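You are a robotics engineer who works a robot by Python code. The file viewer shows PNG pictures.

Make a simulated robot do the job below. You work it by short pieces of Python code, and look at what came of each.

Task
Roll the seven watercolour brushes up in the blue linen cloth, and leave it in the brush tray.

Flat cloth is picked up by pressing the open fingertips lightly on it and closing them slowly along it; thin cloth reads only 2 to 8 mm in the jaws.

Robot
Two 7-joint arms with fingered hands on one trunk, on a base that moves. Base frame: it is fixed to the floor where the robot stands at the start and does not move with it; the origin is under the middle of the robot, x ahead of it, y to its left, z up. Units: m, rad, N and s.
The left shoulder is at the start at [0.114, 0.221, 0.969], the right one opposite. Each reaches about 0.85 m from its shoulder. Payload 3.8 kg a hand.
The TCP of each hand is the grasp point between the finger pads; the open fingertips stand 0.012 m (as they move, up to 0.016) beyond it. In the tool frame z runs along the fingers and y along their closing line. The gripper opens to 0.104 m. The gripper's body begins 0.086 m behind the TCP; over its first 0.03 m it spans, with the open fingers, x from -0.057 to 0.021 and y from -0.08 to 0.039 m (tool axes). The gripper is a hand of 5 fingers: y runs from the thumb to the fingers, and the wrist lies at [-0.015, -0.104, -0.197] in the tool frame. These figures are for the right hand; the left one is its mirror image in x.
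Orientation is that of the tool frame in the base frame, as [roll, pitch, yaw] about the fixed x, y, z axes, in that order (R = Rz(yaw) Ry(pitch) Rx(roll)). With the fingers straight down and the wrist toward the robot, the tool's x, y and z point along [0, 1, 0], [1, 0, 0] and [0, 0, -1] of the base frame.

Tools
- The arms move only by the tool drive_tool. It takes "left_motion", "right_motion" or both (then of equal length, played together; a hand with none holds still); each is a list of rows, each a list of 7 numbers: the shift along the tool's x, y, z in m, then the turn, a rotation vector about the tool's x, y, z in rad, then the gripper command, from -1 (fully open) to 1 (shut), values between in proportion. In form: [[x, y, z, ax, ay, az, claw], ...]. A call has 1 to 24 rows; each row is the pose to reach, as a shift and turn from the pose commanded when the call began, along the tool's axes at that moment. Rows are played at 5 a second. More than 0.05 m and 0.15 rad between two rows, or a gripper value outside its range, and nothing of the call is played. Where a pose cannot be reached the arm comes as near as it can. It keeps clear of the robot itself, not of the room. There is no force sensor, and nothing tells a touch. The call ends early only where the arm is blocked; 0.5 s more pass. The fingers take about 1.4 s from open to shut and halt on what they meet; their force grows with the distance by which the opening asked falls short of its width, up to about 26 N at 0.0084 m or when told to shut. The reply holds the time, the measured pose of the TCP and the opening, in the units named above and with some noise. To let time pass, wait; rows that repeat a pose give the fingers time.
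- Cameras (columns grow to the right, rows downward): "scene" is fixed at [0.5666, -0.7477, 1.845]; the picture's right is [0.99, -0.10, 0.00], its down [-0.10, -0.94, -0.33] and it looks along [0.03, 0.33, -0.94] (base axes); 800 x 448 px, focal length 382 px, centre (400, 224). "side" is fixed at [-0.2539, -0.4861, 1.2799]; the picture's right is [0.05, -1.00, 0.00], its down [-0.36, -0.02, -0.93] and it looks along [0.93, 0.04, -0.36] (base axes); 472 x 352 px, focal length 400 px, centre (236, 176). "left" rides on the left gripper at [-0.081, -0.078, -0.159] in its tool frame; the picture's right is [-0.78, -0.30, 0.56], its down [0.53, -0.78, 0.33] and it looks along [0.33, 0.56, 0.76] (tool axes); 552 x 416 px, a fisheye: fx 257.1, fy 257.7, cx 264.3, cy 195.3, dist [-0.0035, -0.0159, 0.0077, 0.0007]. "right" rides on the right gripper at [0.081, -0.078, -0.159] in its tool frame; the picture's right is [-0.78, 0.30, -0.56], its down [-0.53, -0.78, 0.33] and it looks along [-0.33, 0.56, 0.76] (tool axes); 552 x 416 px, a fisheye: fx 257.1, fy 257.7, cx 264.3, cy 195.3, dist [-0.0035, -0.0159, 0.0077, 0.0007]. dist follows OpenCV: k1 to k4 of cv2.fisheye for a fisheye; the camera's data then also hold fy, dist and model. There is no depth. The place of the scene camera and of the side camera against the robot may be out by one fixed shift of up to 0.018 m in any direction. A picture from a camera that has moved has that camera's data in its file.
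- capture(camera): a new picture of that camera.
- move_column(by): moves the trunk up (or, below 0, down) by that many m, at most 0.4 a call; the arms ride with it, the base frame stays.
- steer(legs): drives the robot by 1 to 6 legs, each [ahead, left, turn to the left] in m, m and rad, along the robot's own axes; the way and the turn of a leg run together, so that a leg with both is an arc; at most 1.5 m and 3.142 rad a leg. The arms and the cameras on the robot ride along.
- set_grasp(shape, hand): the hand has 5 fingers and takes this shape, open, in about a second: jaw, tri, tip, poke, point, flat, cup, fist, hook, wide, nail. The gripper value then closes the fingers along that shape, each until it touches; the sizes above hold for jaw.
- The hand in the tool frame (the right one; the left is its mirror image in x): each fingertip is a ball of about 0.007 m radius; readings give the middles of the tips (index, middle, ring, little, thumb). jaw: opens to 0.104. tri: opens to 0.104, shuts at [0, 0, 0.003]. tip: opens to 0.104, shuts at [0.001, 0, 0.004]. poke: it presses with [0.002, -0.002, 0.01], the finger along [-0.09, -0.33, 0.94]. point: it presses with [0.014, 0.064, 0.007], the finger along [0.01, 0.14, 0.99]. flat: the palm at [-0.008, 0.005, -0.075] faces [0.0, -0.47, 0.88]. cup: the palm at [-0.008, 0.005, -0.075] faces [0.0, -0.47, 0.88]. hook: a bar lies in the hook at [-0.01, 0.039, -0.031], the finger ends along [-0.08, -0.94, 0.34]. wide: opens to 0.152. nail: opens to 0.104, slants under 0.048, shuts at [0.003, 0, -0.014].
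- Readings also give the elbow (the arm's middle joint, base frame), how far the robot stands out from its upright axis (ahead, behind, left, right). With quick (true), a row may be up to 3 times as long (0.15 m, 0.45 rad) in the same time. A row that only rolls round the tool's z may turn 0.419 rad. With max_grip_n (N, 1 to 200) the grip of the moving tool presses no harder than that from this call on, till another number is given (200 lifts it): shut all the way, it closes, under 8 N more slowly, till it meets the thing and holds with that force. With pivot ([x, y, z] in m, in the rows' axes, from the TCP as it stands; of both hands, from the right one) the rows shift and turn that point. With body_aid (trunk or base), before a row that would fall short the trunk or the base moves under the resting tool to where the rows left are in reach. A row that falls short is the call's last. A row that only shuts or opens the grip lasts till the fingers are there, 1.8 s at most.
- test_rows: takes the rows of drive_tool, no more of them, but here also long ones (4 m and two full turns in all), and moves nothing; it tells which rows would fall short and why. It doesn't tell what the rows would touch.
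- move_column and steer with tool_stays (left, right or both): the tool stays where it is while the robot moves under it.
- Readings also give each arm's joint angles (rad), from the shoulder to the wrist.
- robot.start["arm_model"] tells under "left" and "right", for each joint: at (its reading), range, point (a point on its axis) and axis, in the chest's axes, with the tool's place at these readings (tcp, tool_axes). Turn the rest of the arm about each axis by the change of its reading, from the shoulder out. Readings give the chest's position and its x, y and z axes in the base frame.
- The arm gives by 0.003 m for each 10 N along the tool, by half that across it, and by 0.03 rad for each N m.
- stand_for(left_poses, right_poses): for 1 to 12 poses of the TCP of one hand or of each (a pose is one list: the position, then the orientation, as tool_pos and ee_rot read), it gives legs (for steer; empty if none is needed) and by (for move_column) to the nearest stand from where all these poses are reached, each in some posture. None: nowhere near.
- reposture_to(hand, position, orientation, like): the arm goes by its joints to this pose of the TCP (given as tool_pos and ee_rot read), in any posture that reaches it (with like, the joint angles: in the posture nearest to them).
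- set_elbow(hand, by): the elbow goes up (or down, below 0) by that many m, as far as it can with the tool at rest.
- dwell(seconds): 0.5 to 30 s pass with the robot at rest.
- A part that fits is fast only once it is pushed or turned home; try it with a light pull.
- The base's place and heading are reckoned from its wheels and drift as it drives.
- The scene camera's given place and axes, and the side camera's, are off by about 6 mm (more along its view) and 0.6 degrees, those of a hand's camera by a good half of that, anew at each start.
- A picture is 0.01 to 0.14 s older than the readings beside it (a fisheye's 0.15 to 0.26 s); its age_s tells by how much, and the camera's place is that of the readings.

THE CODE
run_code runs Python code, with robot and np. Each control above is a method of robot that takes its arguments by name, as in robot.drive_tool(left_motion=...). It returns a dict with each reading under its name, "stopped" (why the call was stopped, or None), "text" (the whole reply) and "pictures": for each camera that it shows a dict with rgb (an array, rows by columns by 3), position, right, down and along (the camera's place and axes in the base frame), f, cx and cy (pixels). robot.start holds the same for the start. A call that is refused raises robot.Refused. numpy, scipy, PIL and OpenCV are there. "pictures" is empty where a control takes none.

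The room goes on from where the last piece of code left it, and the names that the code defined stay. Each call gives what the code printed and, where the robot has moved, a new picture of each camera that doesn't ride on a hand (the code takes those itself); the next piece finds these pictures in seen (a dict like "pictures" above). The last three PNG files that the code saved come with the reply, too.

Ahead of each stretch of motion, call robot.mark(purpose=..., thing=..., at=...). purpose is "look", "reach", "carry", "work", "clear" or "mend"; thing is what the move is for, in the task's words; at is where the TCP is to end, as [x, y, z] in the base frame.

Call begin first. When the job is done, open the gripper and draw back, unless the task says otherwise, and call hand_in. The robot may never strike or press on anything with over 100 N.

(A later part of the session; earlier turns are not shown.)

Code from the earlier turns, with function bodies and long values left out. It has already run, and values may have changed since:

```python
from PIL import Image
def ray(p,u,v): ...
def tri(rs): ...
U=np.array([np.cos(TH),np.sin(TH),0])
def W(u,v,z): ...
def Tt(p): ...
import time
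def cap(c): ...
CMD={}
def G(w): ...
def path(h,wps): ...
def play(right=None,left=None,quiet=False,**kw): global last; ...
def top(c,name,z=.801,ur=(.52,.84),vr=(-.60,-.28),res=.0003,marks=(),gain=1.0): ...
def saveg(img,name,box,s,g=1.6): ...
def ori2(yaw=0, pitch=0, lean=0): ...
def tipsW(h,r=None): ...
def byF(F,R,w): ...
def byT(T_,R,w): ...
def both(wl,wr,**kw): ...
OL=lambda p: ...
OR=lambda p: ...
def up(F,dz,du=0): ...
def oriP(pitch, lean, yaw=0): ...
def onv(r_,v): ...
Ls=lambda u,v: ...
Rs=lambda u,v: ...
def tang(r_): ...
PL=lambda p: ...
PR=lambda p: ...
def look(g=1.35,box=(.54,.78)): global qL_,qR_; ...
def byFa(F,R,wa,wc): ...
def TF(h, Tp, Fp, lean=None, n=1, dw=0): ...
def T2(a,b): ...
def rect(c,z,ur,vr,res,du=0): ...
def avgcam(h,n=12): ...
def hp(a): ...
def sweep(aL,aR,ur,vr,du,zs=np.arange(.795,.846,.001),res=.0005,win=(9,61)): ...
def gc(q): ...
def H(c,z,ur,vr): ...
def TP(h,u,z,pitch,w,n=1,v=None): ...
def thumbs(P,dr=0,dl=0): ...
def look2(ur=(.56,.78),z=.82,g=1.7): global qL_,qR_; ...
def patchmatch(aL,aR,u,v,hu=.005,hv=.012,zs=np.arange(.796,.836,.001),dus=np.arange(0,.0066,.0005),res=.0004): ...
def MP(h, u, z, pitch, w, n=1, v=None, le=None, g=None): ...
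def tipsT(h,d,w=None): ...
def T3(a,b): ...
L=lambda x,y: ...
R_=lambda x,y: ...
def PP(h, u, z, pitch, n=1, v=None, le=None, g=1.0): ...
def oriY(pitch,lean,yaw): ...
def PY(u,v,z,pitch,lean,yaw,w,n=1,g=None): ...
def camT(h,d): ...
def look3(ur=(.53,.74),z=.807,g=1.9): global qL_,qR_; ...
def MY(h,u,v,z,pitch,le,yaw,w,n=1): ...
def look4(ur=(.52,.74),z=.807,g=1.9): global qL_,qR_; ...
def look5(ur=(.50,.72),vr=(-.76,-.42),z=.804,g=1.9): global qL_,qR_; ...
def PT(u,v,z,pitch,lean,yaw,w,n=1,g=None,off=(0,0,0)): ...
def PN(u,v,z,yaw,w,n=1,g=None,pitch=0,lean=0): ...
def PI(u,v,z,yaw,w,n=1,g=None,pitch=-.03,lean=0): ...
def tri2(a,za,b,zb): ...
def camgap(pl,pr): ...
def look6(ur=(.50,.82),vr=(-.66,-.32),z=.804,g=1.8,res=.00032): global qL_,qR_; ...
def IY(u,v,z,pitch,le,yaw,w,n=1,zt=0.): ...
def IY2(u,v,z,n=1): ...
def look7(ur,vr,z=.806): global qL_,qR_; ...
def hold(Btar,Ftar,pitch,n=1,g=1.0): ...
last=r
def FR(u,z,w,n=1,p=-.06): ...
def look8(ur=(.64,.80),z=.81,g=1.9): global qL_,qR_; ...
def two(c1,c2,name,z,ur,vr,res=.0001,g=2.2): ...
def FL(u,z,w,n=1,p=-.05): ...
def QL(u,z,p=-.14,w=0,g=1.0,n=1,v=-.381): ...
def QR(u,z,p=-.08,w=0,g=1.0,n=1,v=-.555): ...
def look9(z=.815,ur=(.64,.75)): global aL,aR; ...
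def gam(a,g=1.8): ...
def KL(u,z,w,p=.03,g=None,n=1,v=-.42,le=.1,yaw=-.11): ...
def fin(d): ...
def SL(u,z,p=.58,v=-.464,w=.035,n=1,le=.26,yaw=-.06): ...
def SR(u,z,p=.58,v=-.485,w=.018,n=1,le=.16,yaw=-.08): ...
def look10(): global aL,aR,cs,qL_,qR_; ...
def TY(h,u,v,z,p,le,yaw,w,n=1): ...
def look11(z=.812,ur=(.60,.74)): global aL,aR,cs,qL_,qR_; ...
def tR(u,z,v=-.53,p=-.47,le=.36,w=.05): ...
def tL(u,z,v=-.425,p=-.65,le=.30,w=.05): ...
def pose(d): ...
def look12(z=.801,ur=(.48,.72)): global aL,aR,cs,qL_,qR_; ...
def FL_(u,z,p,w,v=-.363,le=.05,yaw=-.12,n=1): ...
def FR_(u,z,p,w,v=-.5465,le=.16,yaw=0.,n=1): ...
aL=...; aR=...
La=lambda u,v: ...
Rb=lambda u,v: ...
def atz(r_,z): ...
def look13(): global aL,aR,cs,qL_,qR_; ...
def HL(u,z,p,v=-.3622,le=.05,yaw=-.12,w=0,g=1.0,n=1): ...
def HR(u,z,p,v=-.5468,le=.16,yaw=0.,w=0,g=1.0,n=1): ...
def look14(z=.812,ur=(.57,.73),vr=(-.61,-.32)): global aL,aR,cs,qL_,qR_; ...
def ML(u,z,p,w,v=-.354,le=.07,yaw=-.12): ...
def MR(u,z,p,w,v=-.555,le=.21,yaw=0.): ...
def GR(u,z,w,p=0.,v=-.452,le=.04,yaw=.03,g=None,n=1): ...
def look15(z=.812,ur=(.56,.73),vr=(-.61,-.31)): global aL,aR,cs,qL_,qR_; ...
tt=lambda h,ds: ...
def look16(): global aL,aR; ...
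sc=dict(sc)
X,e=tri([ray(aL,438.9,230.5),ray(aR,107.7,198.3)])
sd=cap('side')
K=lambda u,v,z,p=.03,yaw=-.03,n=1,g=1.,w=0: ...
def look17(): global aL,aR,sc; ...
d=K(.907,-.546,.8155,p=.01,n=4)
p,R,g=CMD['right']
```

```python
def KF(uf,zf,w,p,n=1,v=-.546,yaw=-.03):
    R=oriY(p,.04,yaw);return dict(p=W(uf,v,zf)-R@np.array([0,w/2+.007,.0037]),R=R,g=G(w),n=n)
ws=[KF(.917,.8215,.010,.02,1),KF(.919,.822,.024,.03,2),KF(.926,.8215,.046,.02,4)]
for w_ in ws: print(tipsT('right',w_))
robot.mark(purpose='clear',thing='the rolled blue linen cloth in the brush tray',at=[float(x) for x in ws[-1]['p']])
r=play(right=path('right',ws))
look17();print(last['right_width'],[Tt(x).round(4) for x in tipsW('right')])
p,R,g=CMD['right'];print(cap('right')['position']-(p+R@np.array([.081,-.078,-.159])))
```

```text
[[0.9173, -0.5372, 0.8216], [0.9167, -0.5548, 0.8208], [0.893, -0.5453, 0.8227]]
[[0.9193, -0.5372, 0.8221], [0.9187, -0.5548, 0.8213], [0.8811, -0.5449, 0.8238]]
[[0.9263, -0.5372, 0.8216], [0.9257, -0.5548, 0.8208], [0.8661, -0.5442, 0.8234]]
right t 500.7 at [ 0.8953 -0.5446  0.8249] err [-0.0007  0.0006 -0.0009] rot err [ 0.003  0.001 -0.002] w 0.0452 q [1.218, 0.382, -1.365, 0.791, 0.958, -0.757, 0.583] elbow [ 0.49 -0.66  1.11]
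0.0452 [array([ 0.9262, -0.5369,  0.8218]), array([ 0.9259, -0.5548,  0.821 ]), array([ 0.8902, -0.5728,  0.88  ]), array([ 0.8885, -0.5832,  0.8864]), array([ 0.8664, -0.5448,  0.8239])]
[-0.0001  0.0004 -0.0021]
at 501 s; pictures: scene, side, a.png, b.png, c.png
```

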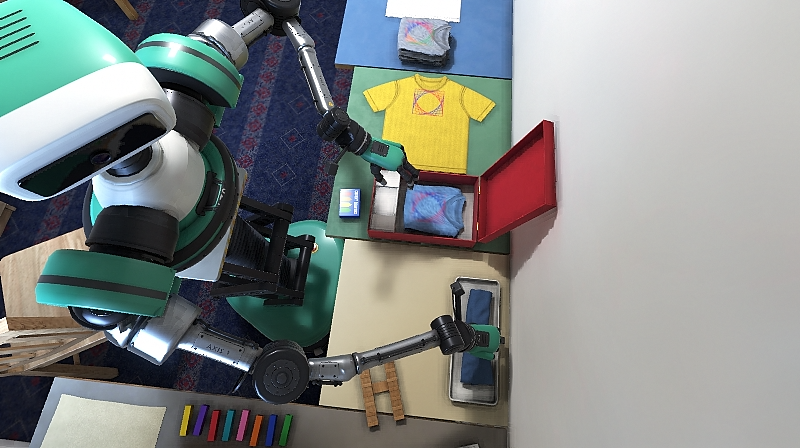

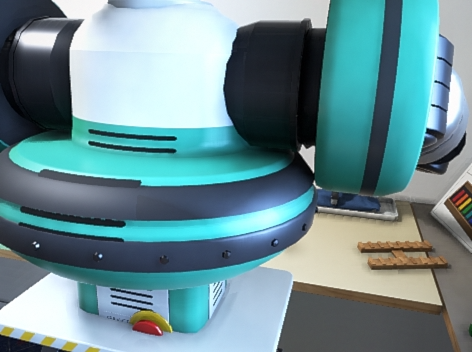

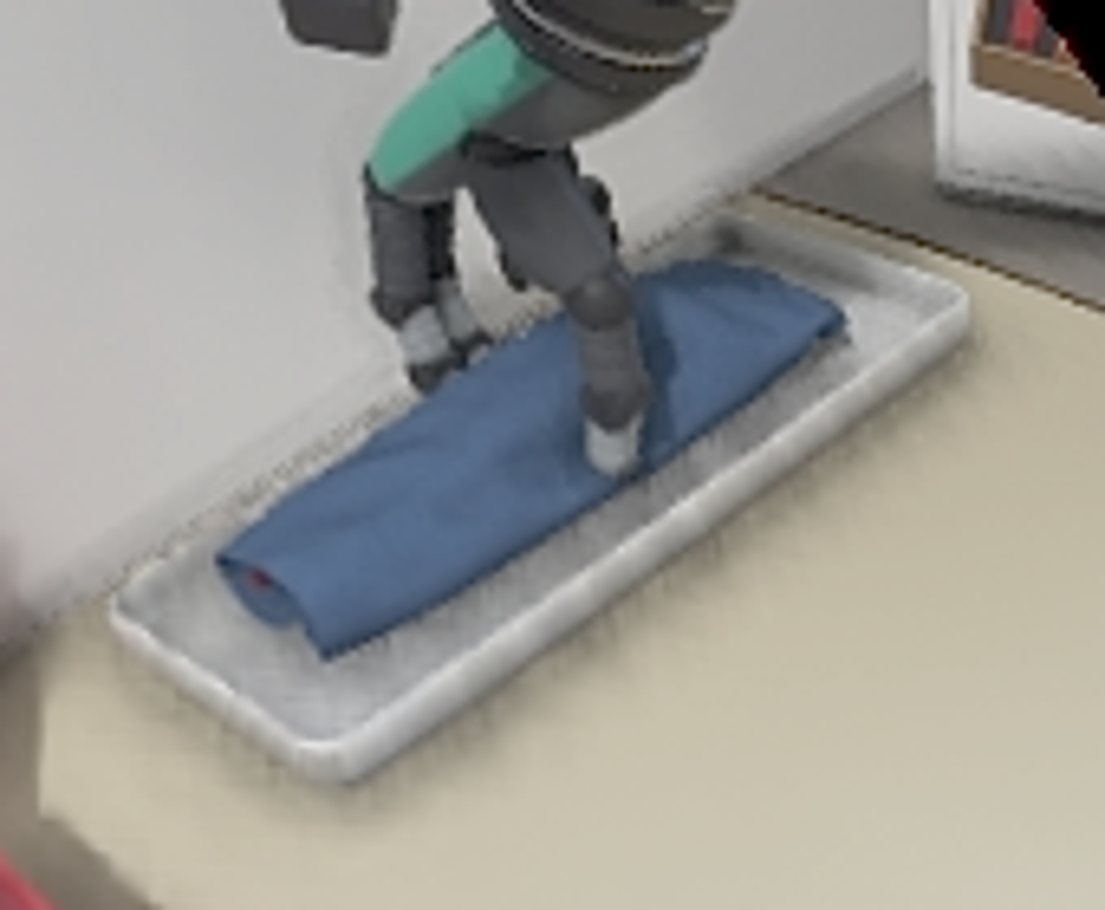

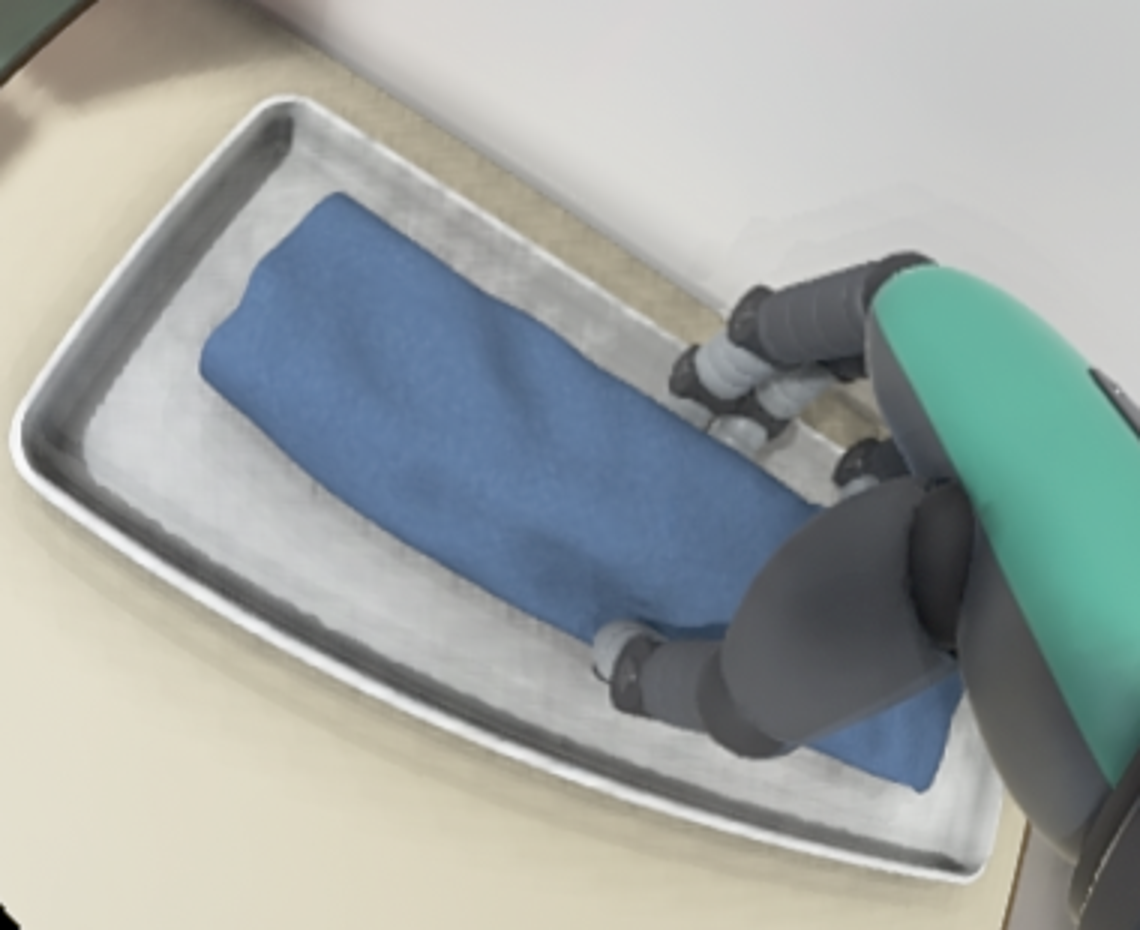

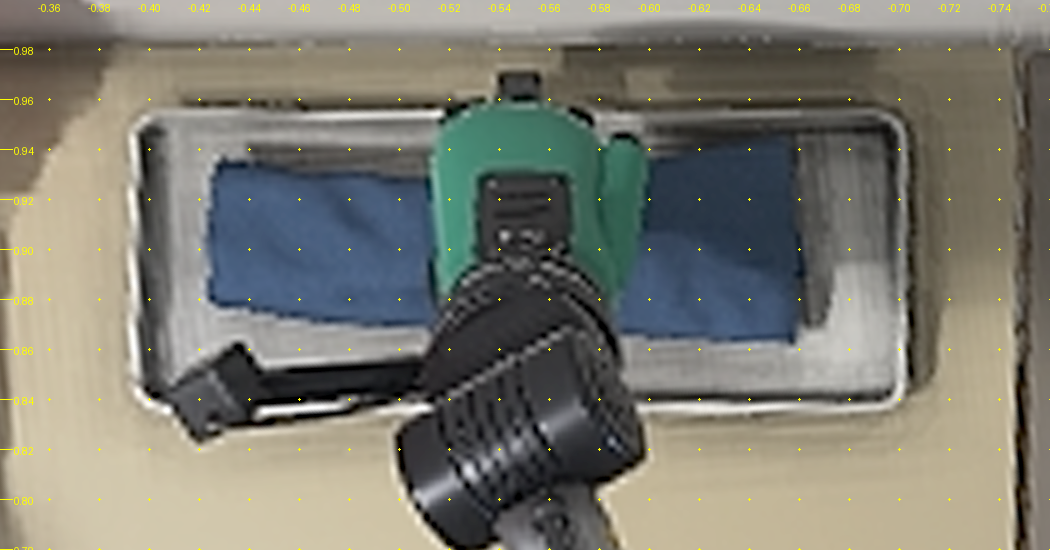

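```python
ws=[KF(.936,.8225,.060,.01,3),KF(.942,.831,.066,-.04,2),KF(.942,.85,.066,-.10,3),KF(.925,.89,.06,-.10,2)]
for w_ in ws: print(tipsT('right',w_))
robot.mark(purpose='clear',thing='the rolled blue linen cloth in the brush tray',at=[float(x) for x in ws[-1]['p']])
r=play(right=path('right',ws))
look17();print(last['right_width'],[Tt(x).round(4) for x in tipsW('right')])
```

```text
[[0.9363, -0.5372, 0.8226], [0.9357, -0.5548, 0.8218], [0.862, -0.5438, 0.8239]]
[[0.9423, -0.5372, 0.8311], [0.9418, -0.5548, 0.8303], [0.8621, -0.5436, 0.8285]]
[[0.9423, -0.5372, 0.8501], [0.9418, -0.5548, 0.8494], [0.8624, -0.5436, 0.8427]]
[[0.9253, -0.5372, 0.8901], [0.9248, -0.5548, 0.8894], [0.8513, -0.5438, 0.8833]]
right t 503.3 at [ 0.8909 -0.5441  0.8894] err [ 0.0031  0.0009 -0.0006] rot err [-0.003  0.004 -0.002] w 0.0591 q [1.264, 0.581, -1.384, 1.169, 0.792, -0.817, 0.829] elbow [ 0.47 -0.71  1.13]
0.0591 [array([ 0.9252, -0.5374,  0.8903]), array([ 0.9253, -0.5553,  0.8895]), array([ 0.8743, -0.5721,  0.9429]), array([ 0.8716, -0.584 ,  0.9485]), array([ 0.8507, -0.5442,  0.8835])]
at 503 s; pictures: scene, side, a.png, b.png, c.png
```

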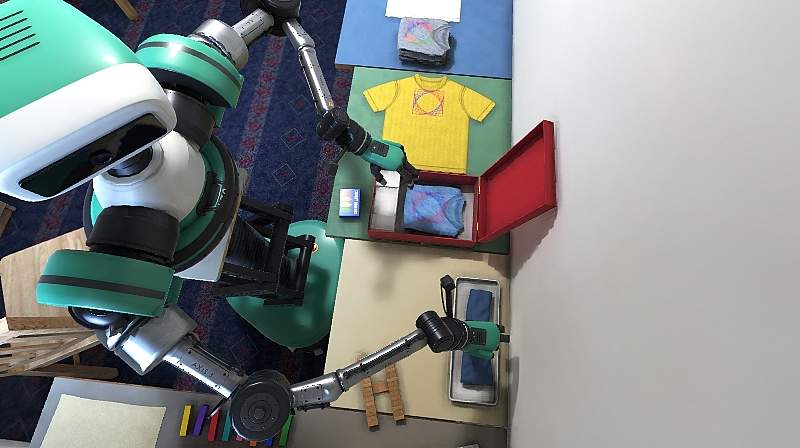

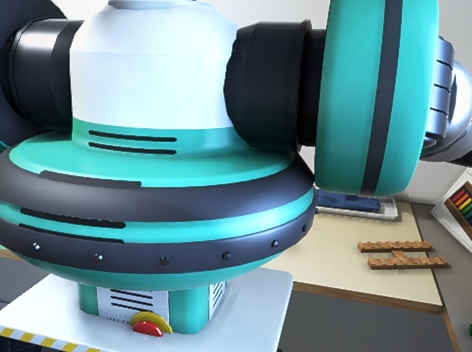

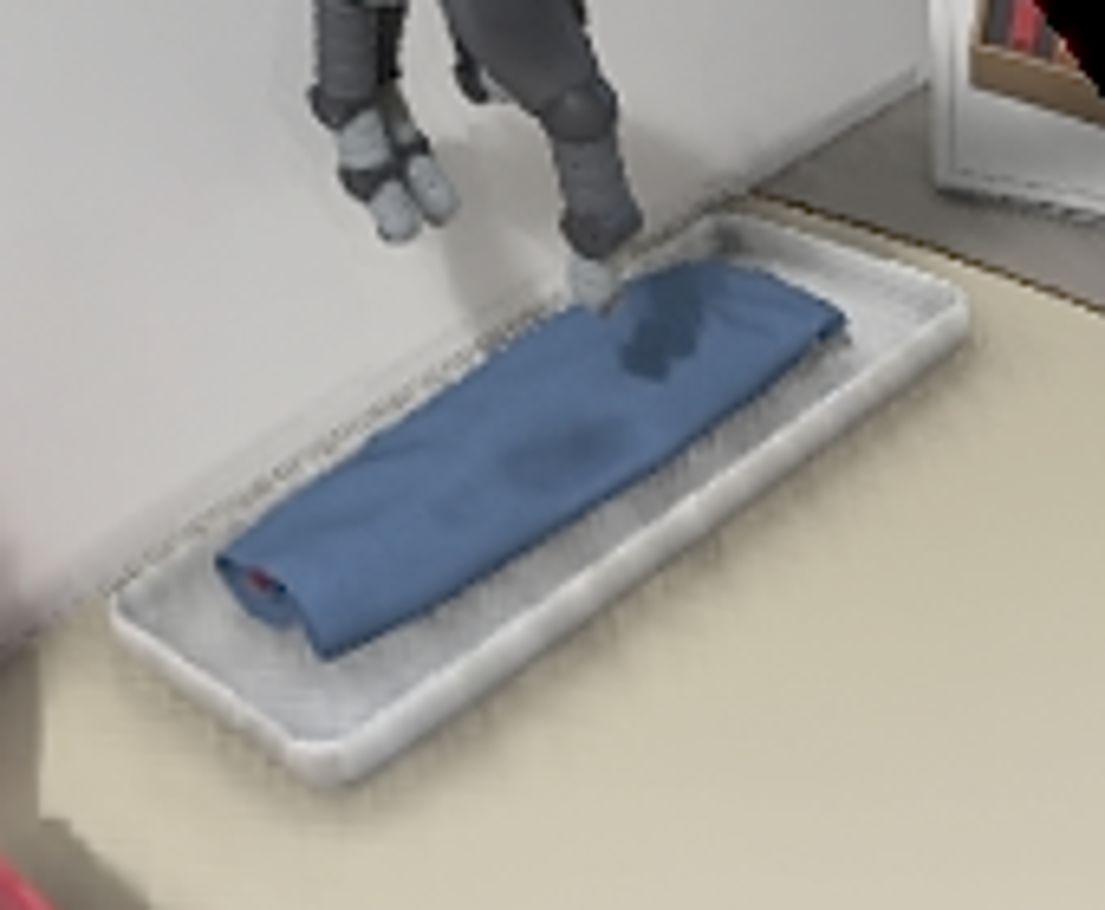

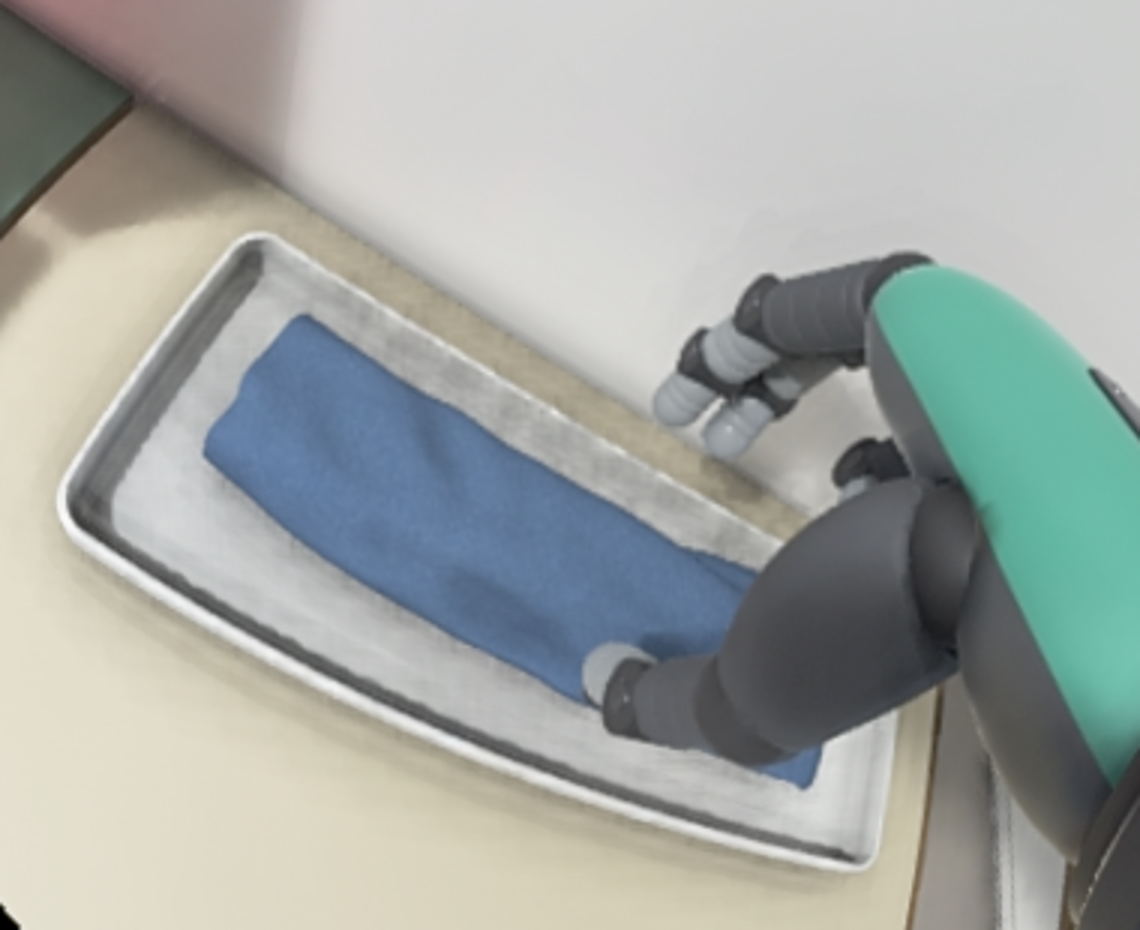

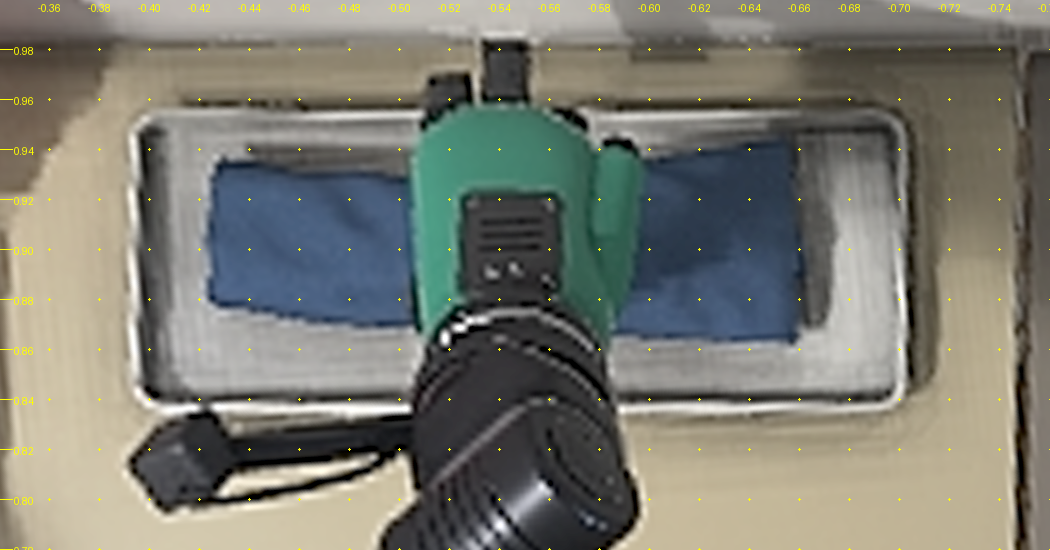

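```python
s0=dict(robot.start['pictures']['scene'])
top(s0,'a.png',z=.817,ur=(.52,.80),vr=(-.82,-.50),res=.0003,gain=1.3)
top(sc,'b.png',z=.817,ur=(.52,.80),vr=(-.82,-.50),res=.0003,gain=1.3)
Image.fromarray(gam(aL['rgb'],2.0)).crop((355,90,400,130)).resize((1080,960),Image.BICUBIC).save('c.png')
print(s0['position'],sc['position'])
```

```text
[ 0.5666 -0.7477  1.845 ] [ 0.5666 -0.7478  1.845 ]
at 503 s; pictures: a.png, b.png, c.png
```

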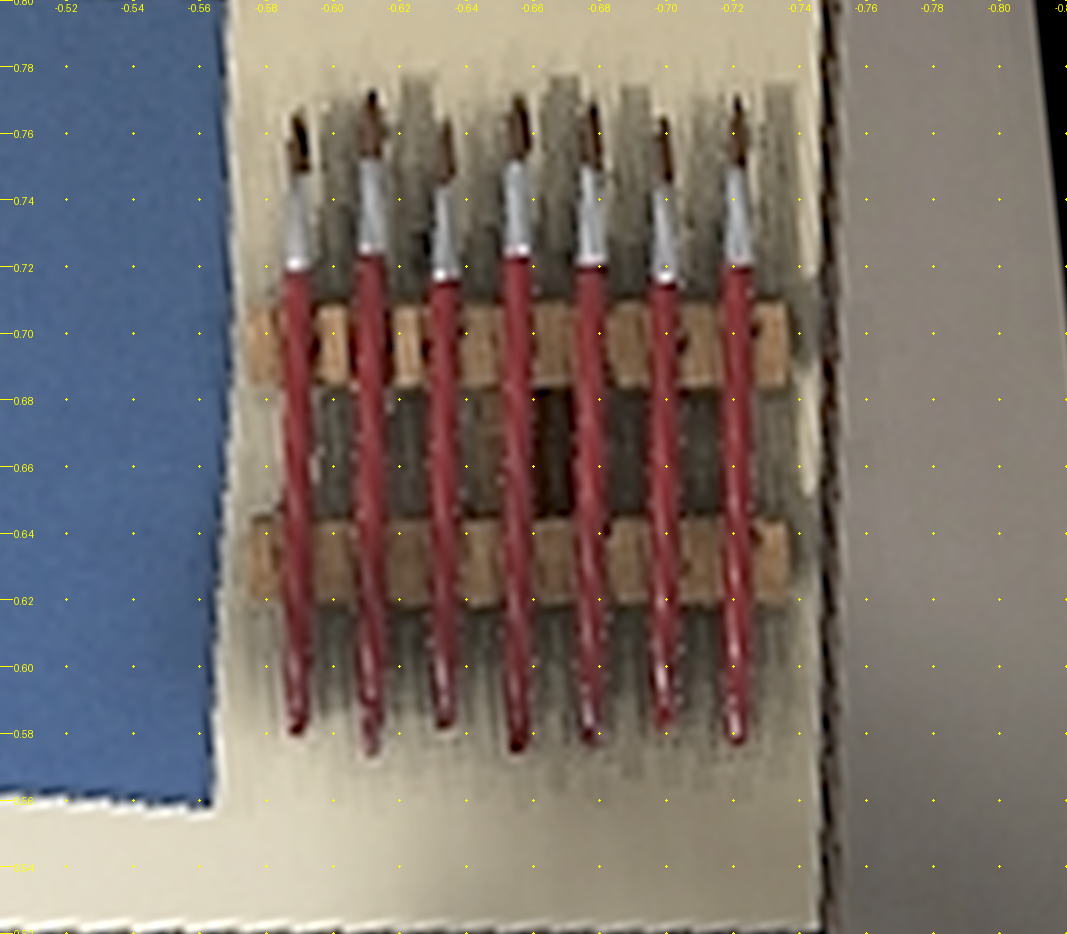

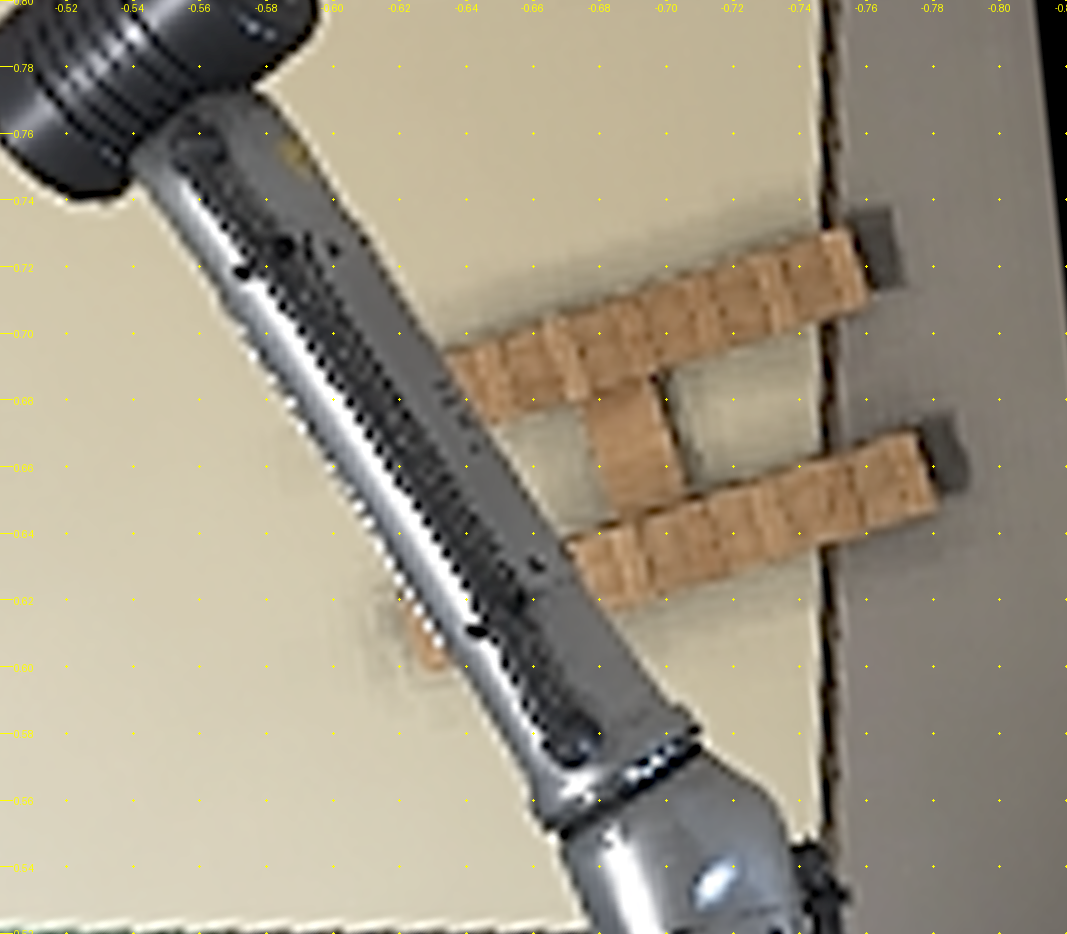

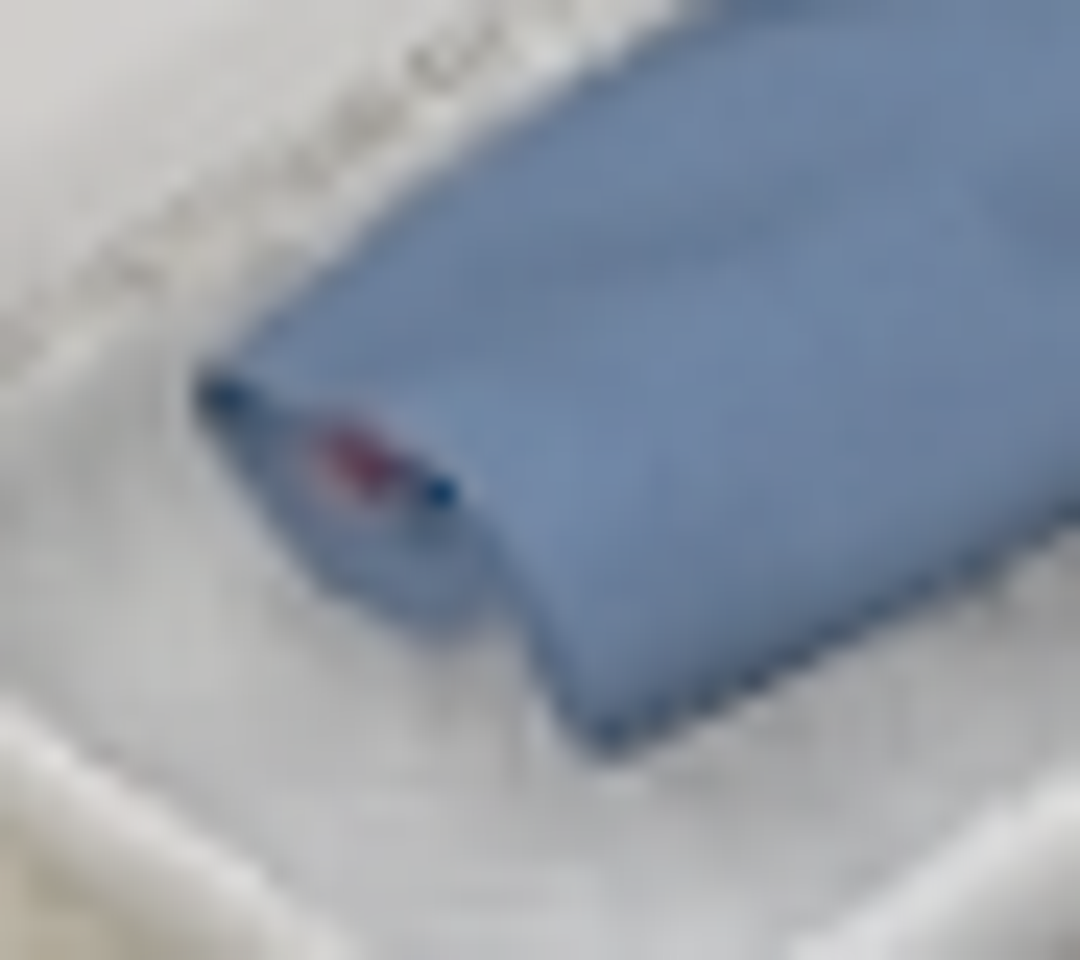

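```python
RK=lambda u,v,z,yaw,w,n=1,g=None: PY(u,v,z,0.,.04,yaw,w,n,g)
ws=[RK(.865,-.56,.888,0.,.07,1),RK(.70,-.672,.872,.26,.10,6),RK(.666,-.691,.85,.30,.104,3)]
tt('right',ws+[RK(.666,-.691,.81,.30,.104),RK(.664,-.656,.81,.0,.104)])
robot.mark(purpose='mend',thing='the wooden brush rack',at=[float(x) for x in ws[-1]['p']])
r=play(right=path('right',ws))
time.sleep(.4);aL,aR=avgcam('left',6),avgcam('right',6)
sc=dict(cap('scene'));sc['rgb']=np.mean([cap('scene')['rgb'].astype(float) for _ in range(6)],0).astype(np.uint8)
top(aR,'a.png',z=.817,ur=(.56,.78),vr=(-.80,-.56),res=.00025,gain=1.3)
top(aR,'b.png',z=.817,ur=(.80,1.0),vr=(-.74,-.36),res=.00035,gain=1.5)
top(sc,'c.png',z=.817,ur=(.78,1.0),vr=(-.76,-.34),res=.0004,gain=1.5)
print([Tt(x).round(4) for x in tipsW('right')])
```

```text
every row is in reach
right fingertips at the last pose, as now bent (base frame): [[0.552, -0.778, 0.81], [0.55, -0.796, 0.809], [0.501, -0.805, 0.867], [0.497, -0.816, 0.874], [0.478, -0.771, 0.81]]
right t 505.8 at [ 0.665  -0.6931  0.854 ] err [-0.0011 -0.002   0.0005] rot err [-0.004 -0.002 -0.   ] w 0.0985 q [1.042, 1.419, -1.424, 1.873, 1.196, -0.532, 0.286] elbow [ 0.29 -0.85  1.18]
[array([ 0.719 , -0.6649,  0.8506]), array([ 0.7246, -0.6827,  0.8489]), array([ 0.6673, -0.7185,  0.9078]), array([ 0.6695, -0.7308,  0.9125]), array([ 0.6089, -0.7091,  0.853 ])]
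at 506 s; pictures: scene, side, a.png, b.png, c.png
```

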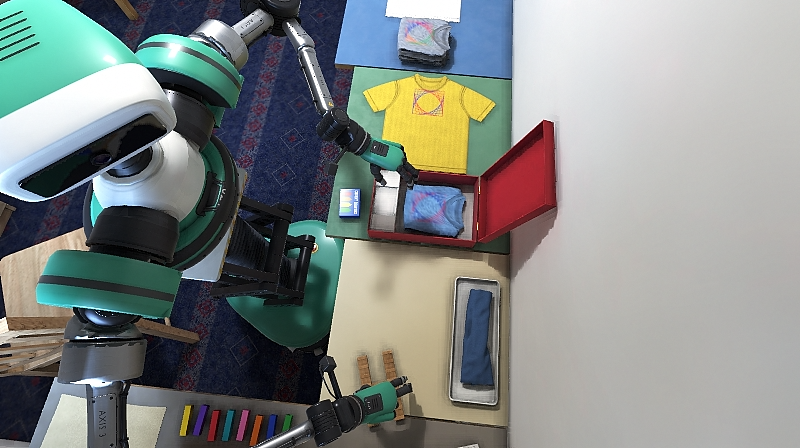

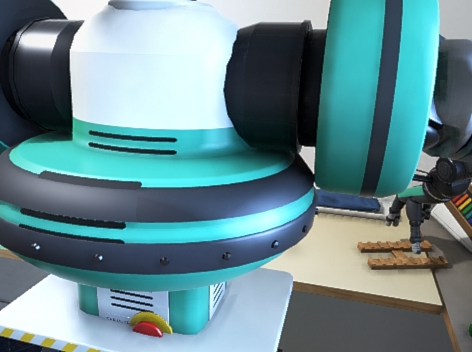

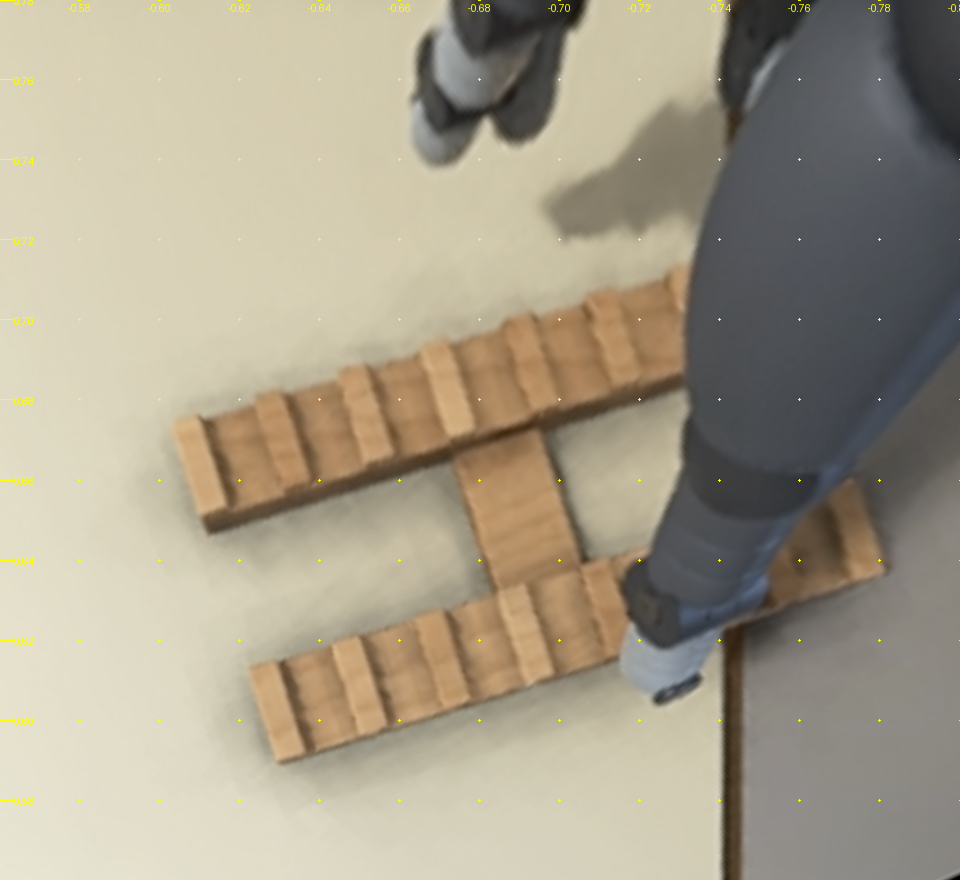

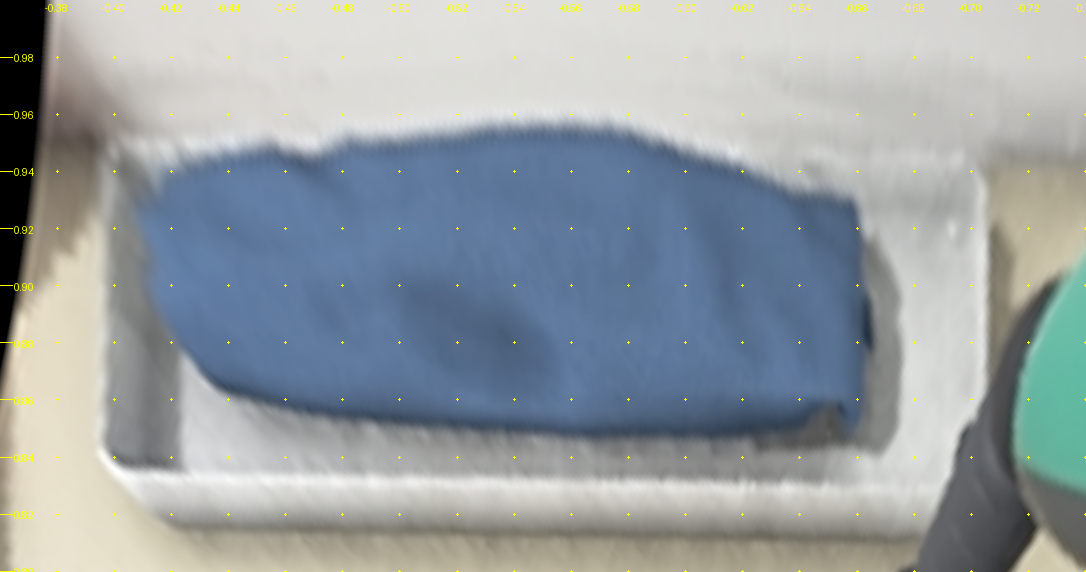

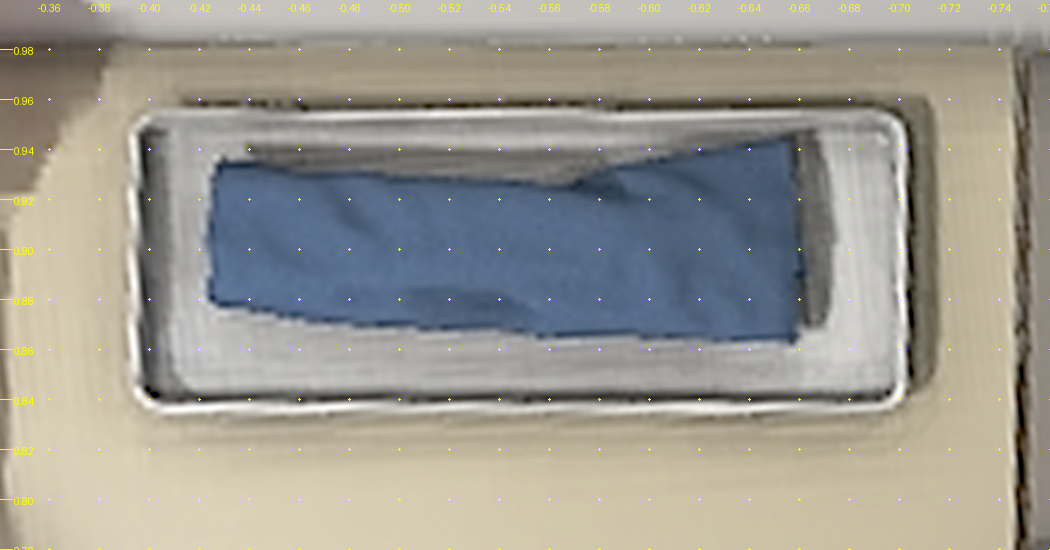

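```python
d=RK(.6585,-.692,.8095,.30,.104,3)
robot.mark(purpose='mend',thing='the wooden brush rack',at=[float(x) for x in d['p']])
r=play(right=path('right',[RK(.6585,-.692,.832,.30,.104,2),d,RK(.6585,-.692,.8095,.30,.08,1)]),max_grip_n=8)
time.sleep(.3);aR=avgcam('right',4)
top(aR,'a.png',z=.813,ur=(.56,.78),vr=(-.80,-.56),res=.00025,gain=1.3)
print(last['right_width'],[Tt(x).round(4) for x in tipsW('right')])
```

```text
right t 508.5 at [ 0.6569 -0.693   0.8121] err [-0.0017 -0.0009 -0.0009] rot err [-0.004 -0.002  0.002] w 0.0902 q [0.97, 1.375, -1.454, 1.817, 1.107, -0.442, 0.337] elbow [ 0.3  -0.85  1.17]
0.0902 [array([ 0.7046, -0.6699,  0.8089]), array([ 0.7086, -0.6862,  0.8087]), array([ 0.6587, -0.7201,  0.872 ]), array([ 0.6637, -0.7311,  0.8775]), array([ 0.6092, -0.7076,  0.8094])]
at 508 s; pictures: scene, side, a.png
```

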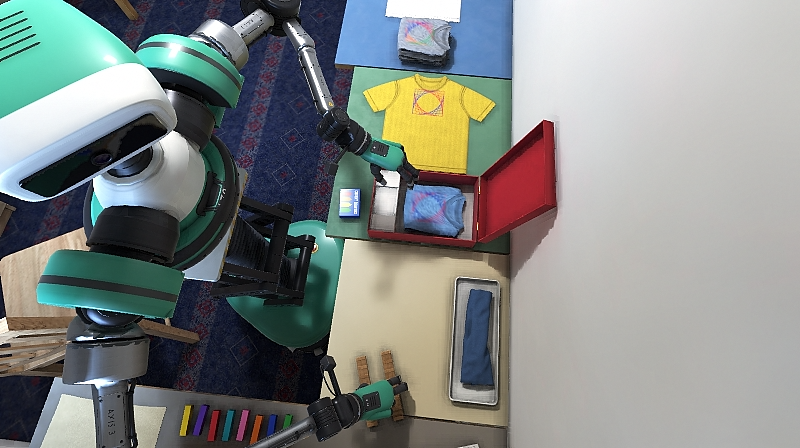

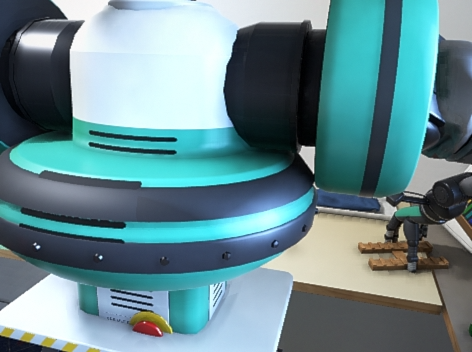

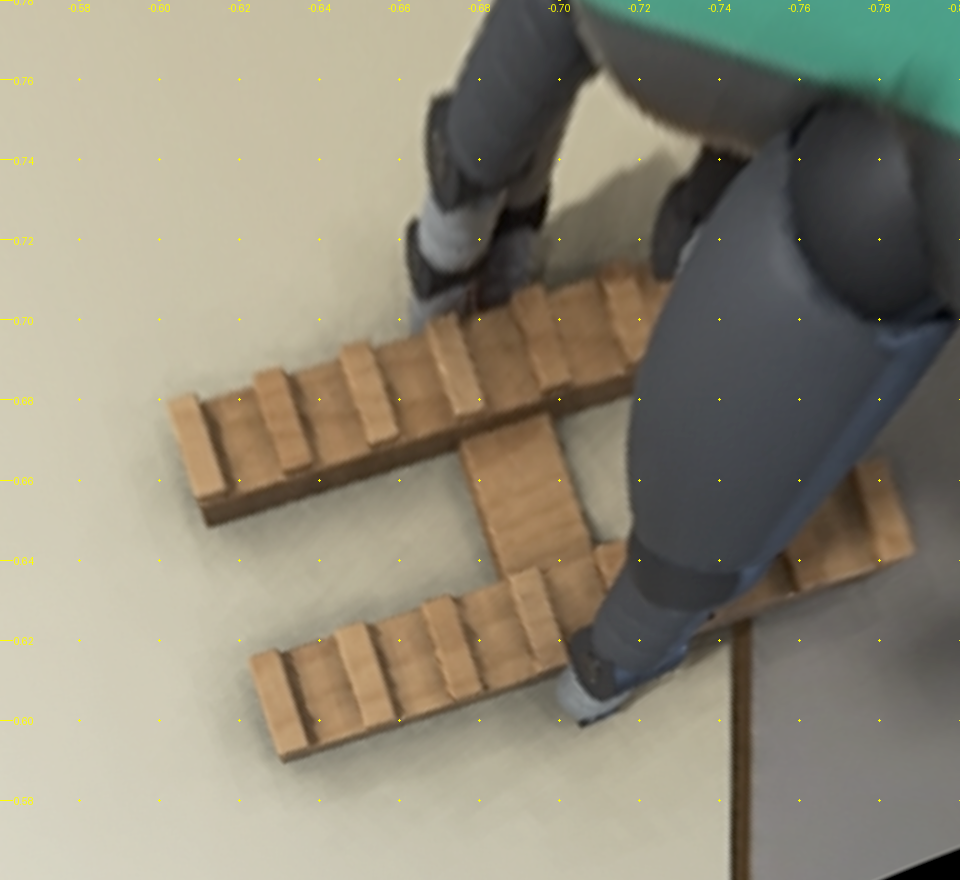

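```python
d=RK(.6575,-.657,.8095,-.005,.08,2)
robot.mark(purpose='mend',thing='the wooden brush rack',at=[float(x) for x in d['p']])
r=play(right=path('right',[RK(.6585,-.689,.8125,.28,.08,1),RK(.6575,-.660,.8125,.02,.08,5),d]),max_grip_n=8)
time.sleep(.3);aR=avgcam('right',4)
sc=dict(cap('scene'));sc['rgb']=np.mean([cap('scene')['rgb'].astype(float) for _ in range(6)],0).astype(np.uint8)
top(aR,'a.png',z=.817,ur=(.56,.78),vr=(-.78,-.54),res=.00025,gain=1.3)
top(sc,'b.png',z=.817,ur=(.52,.80),vr=(-.82,-.50),res=.0003,gain=1.3)
print(last['right_width'])
```

```text
right t 510.5 at [ 0.657  -0.6581  0.8133] err [-0.0005 -0.001   0.0003] rot err [ 0.002  0.007 -0.   ] w 0.0902 q [0.935, 1.314, -1.436, 1.951, 0.579, -0.682, 1.094] elbow [ 0.31 -0.85  1.16]
0.0902
at 510 s; pictures: scene, side, a.png, b.png
```

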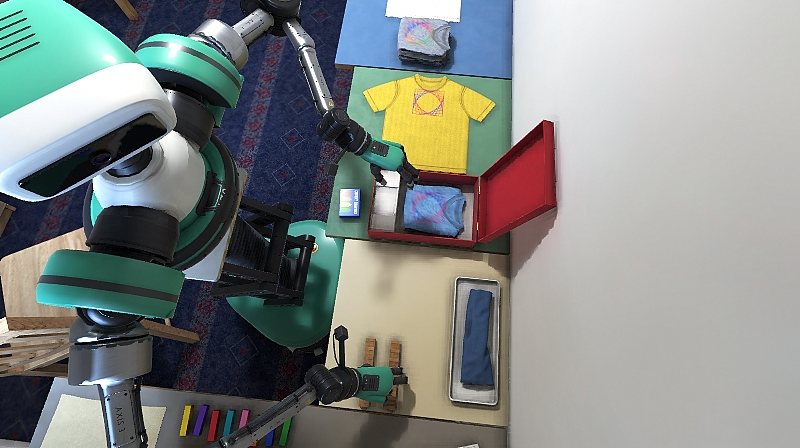

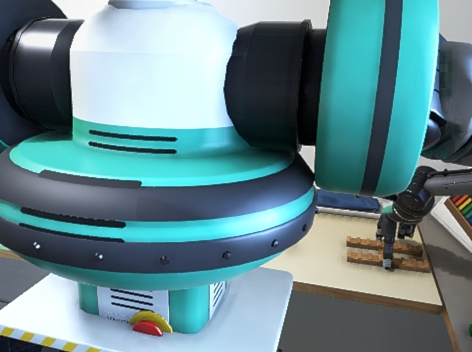

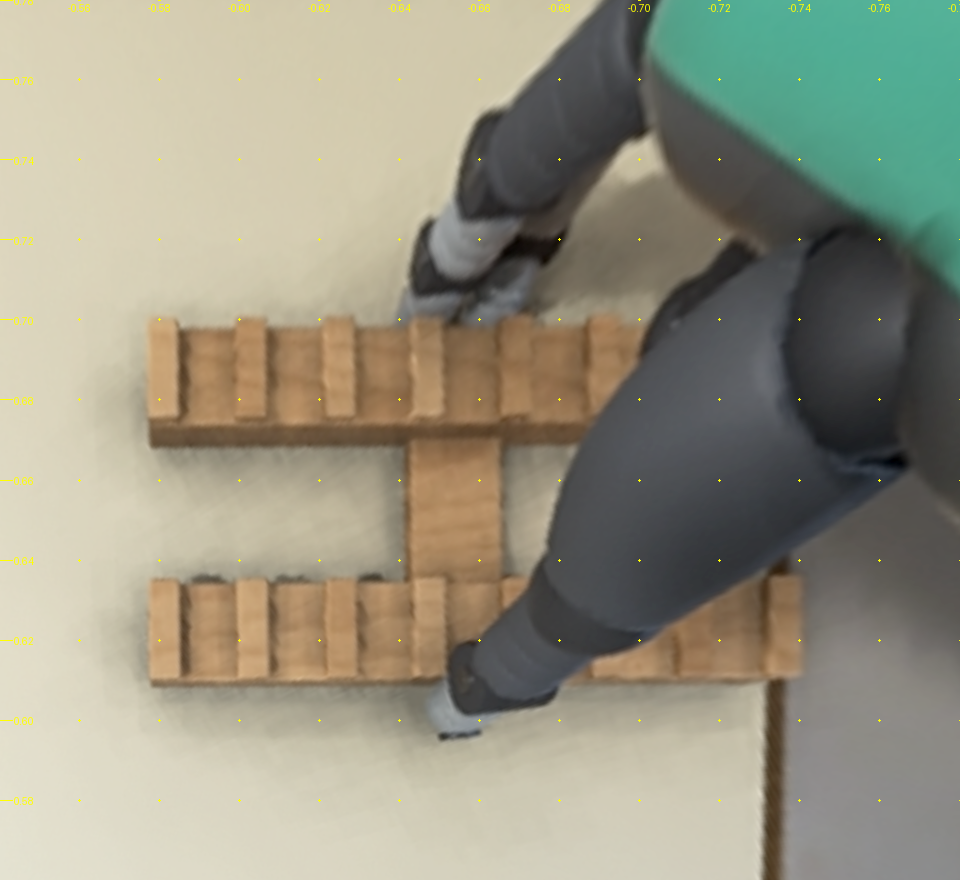

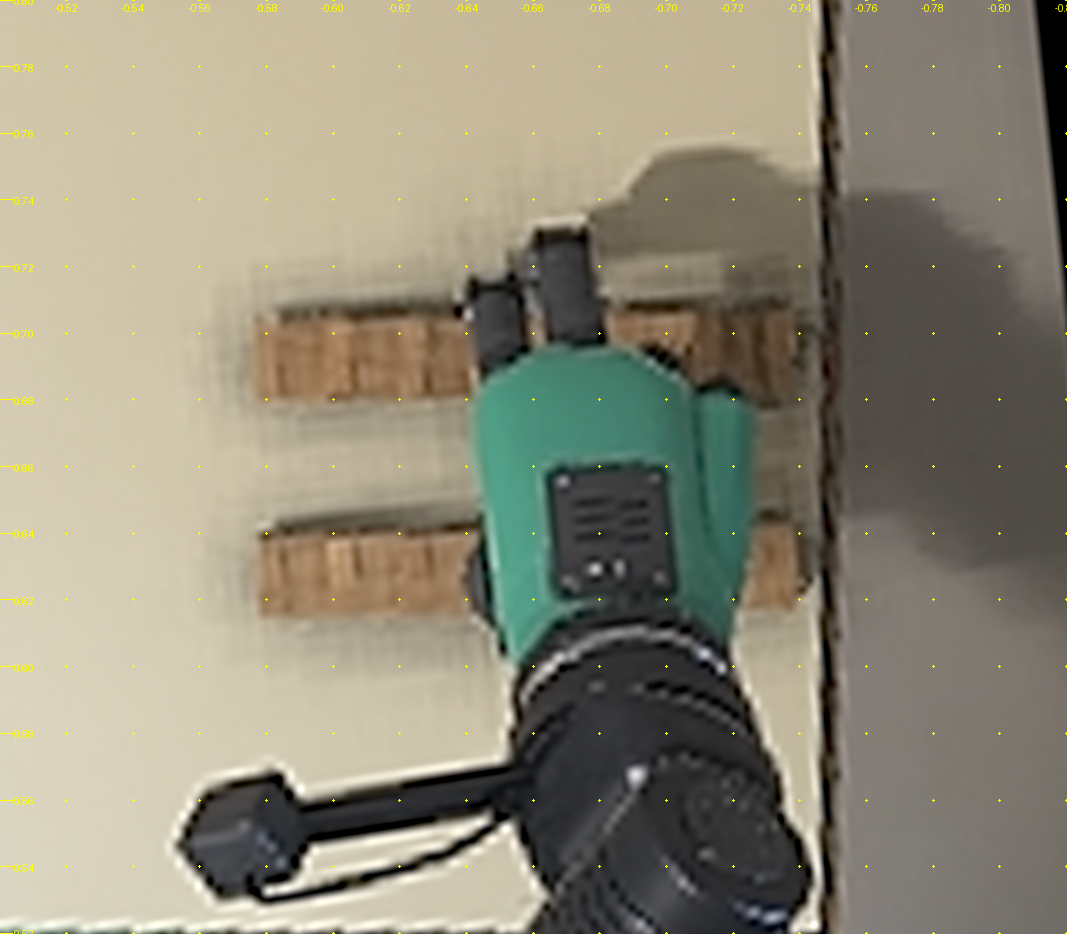

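```python
d=RK(.62,-.67,.95,0.,.104,3)
robot.mark(purpose='clear',thing='the wooden brush rack',at=[float(x) for x in d['p']])
r=play(right=path('right',[RK(.6575,-.657,.8097,-.005,.104,1)]),quiet=True)
r=play(right=path('right',[RK(.6575,-.657,.825,-.005,.104,1),RK(.655,-.658,.855,0.,.104,1),d]))
time.sleep(.5);aL,aR=avgcam('left',8),avgcam('right',8)
sc=dict(cap('scene'));sc['rgb']=np.mean([cap('scene')['rgb'].astype(float) for _ in range(8)],0).astype(np.uint8)
top(sc,'a.png',z=.815,ur=(.50,1.0),vr=(-.82,-.28),res=.0005,gain=1.4)
Image.fromarray(gam(aL['rgb'],1.8)).crop((335,35,490,150)).resize((1085,805),Image.BICUBIC).save('b.png')
A=Image.fromarray(s0['rgb']).crop((300,0,600,448)).resize((600,896),Image.BICUBIC);B=Image.fromarray(sc['rgb']).crop((300,0,600,448)).resize((600,896),Image.BICUBIC)
C=Image.new('RGB',(1200,896));C.paste(A,(0,0));C.paste(B,(600,0));C.save('c.png')
```

```text
right t 513.8 at [ 0.6157 -0.6719  0.9535] err [-0.0043 -0.0018  0.    ] rot err [-0.002  0.001 -0.002] w 0.1015 q [1.079, 1.646, -1.264, 2.292, 0.967, -0.846, 0.878] elbow [ 0.24 -0.86  1.22]
at 514 s; pictures: scene, side, a.png, b.png, c.png
```

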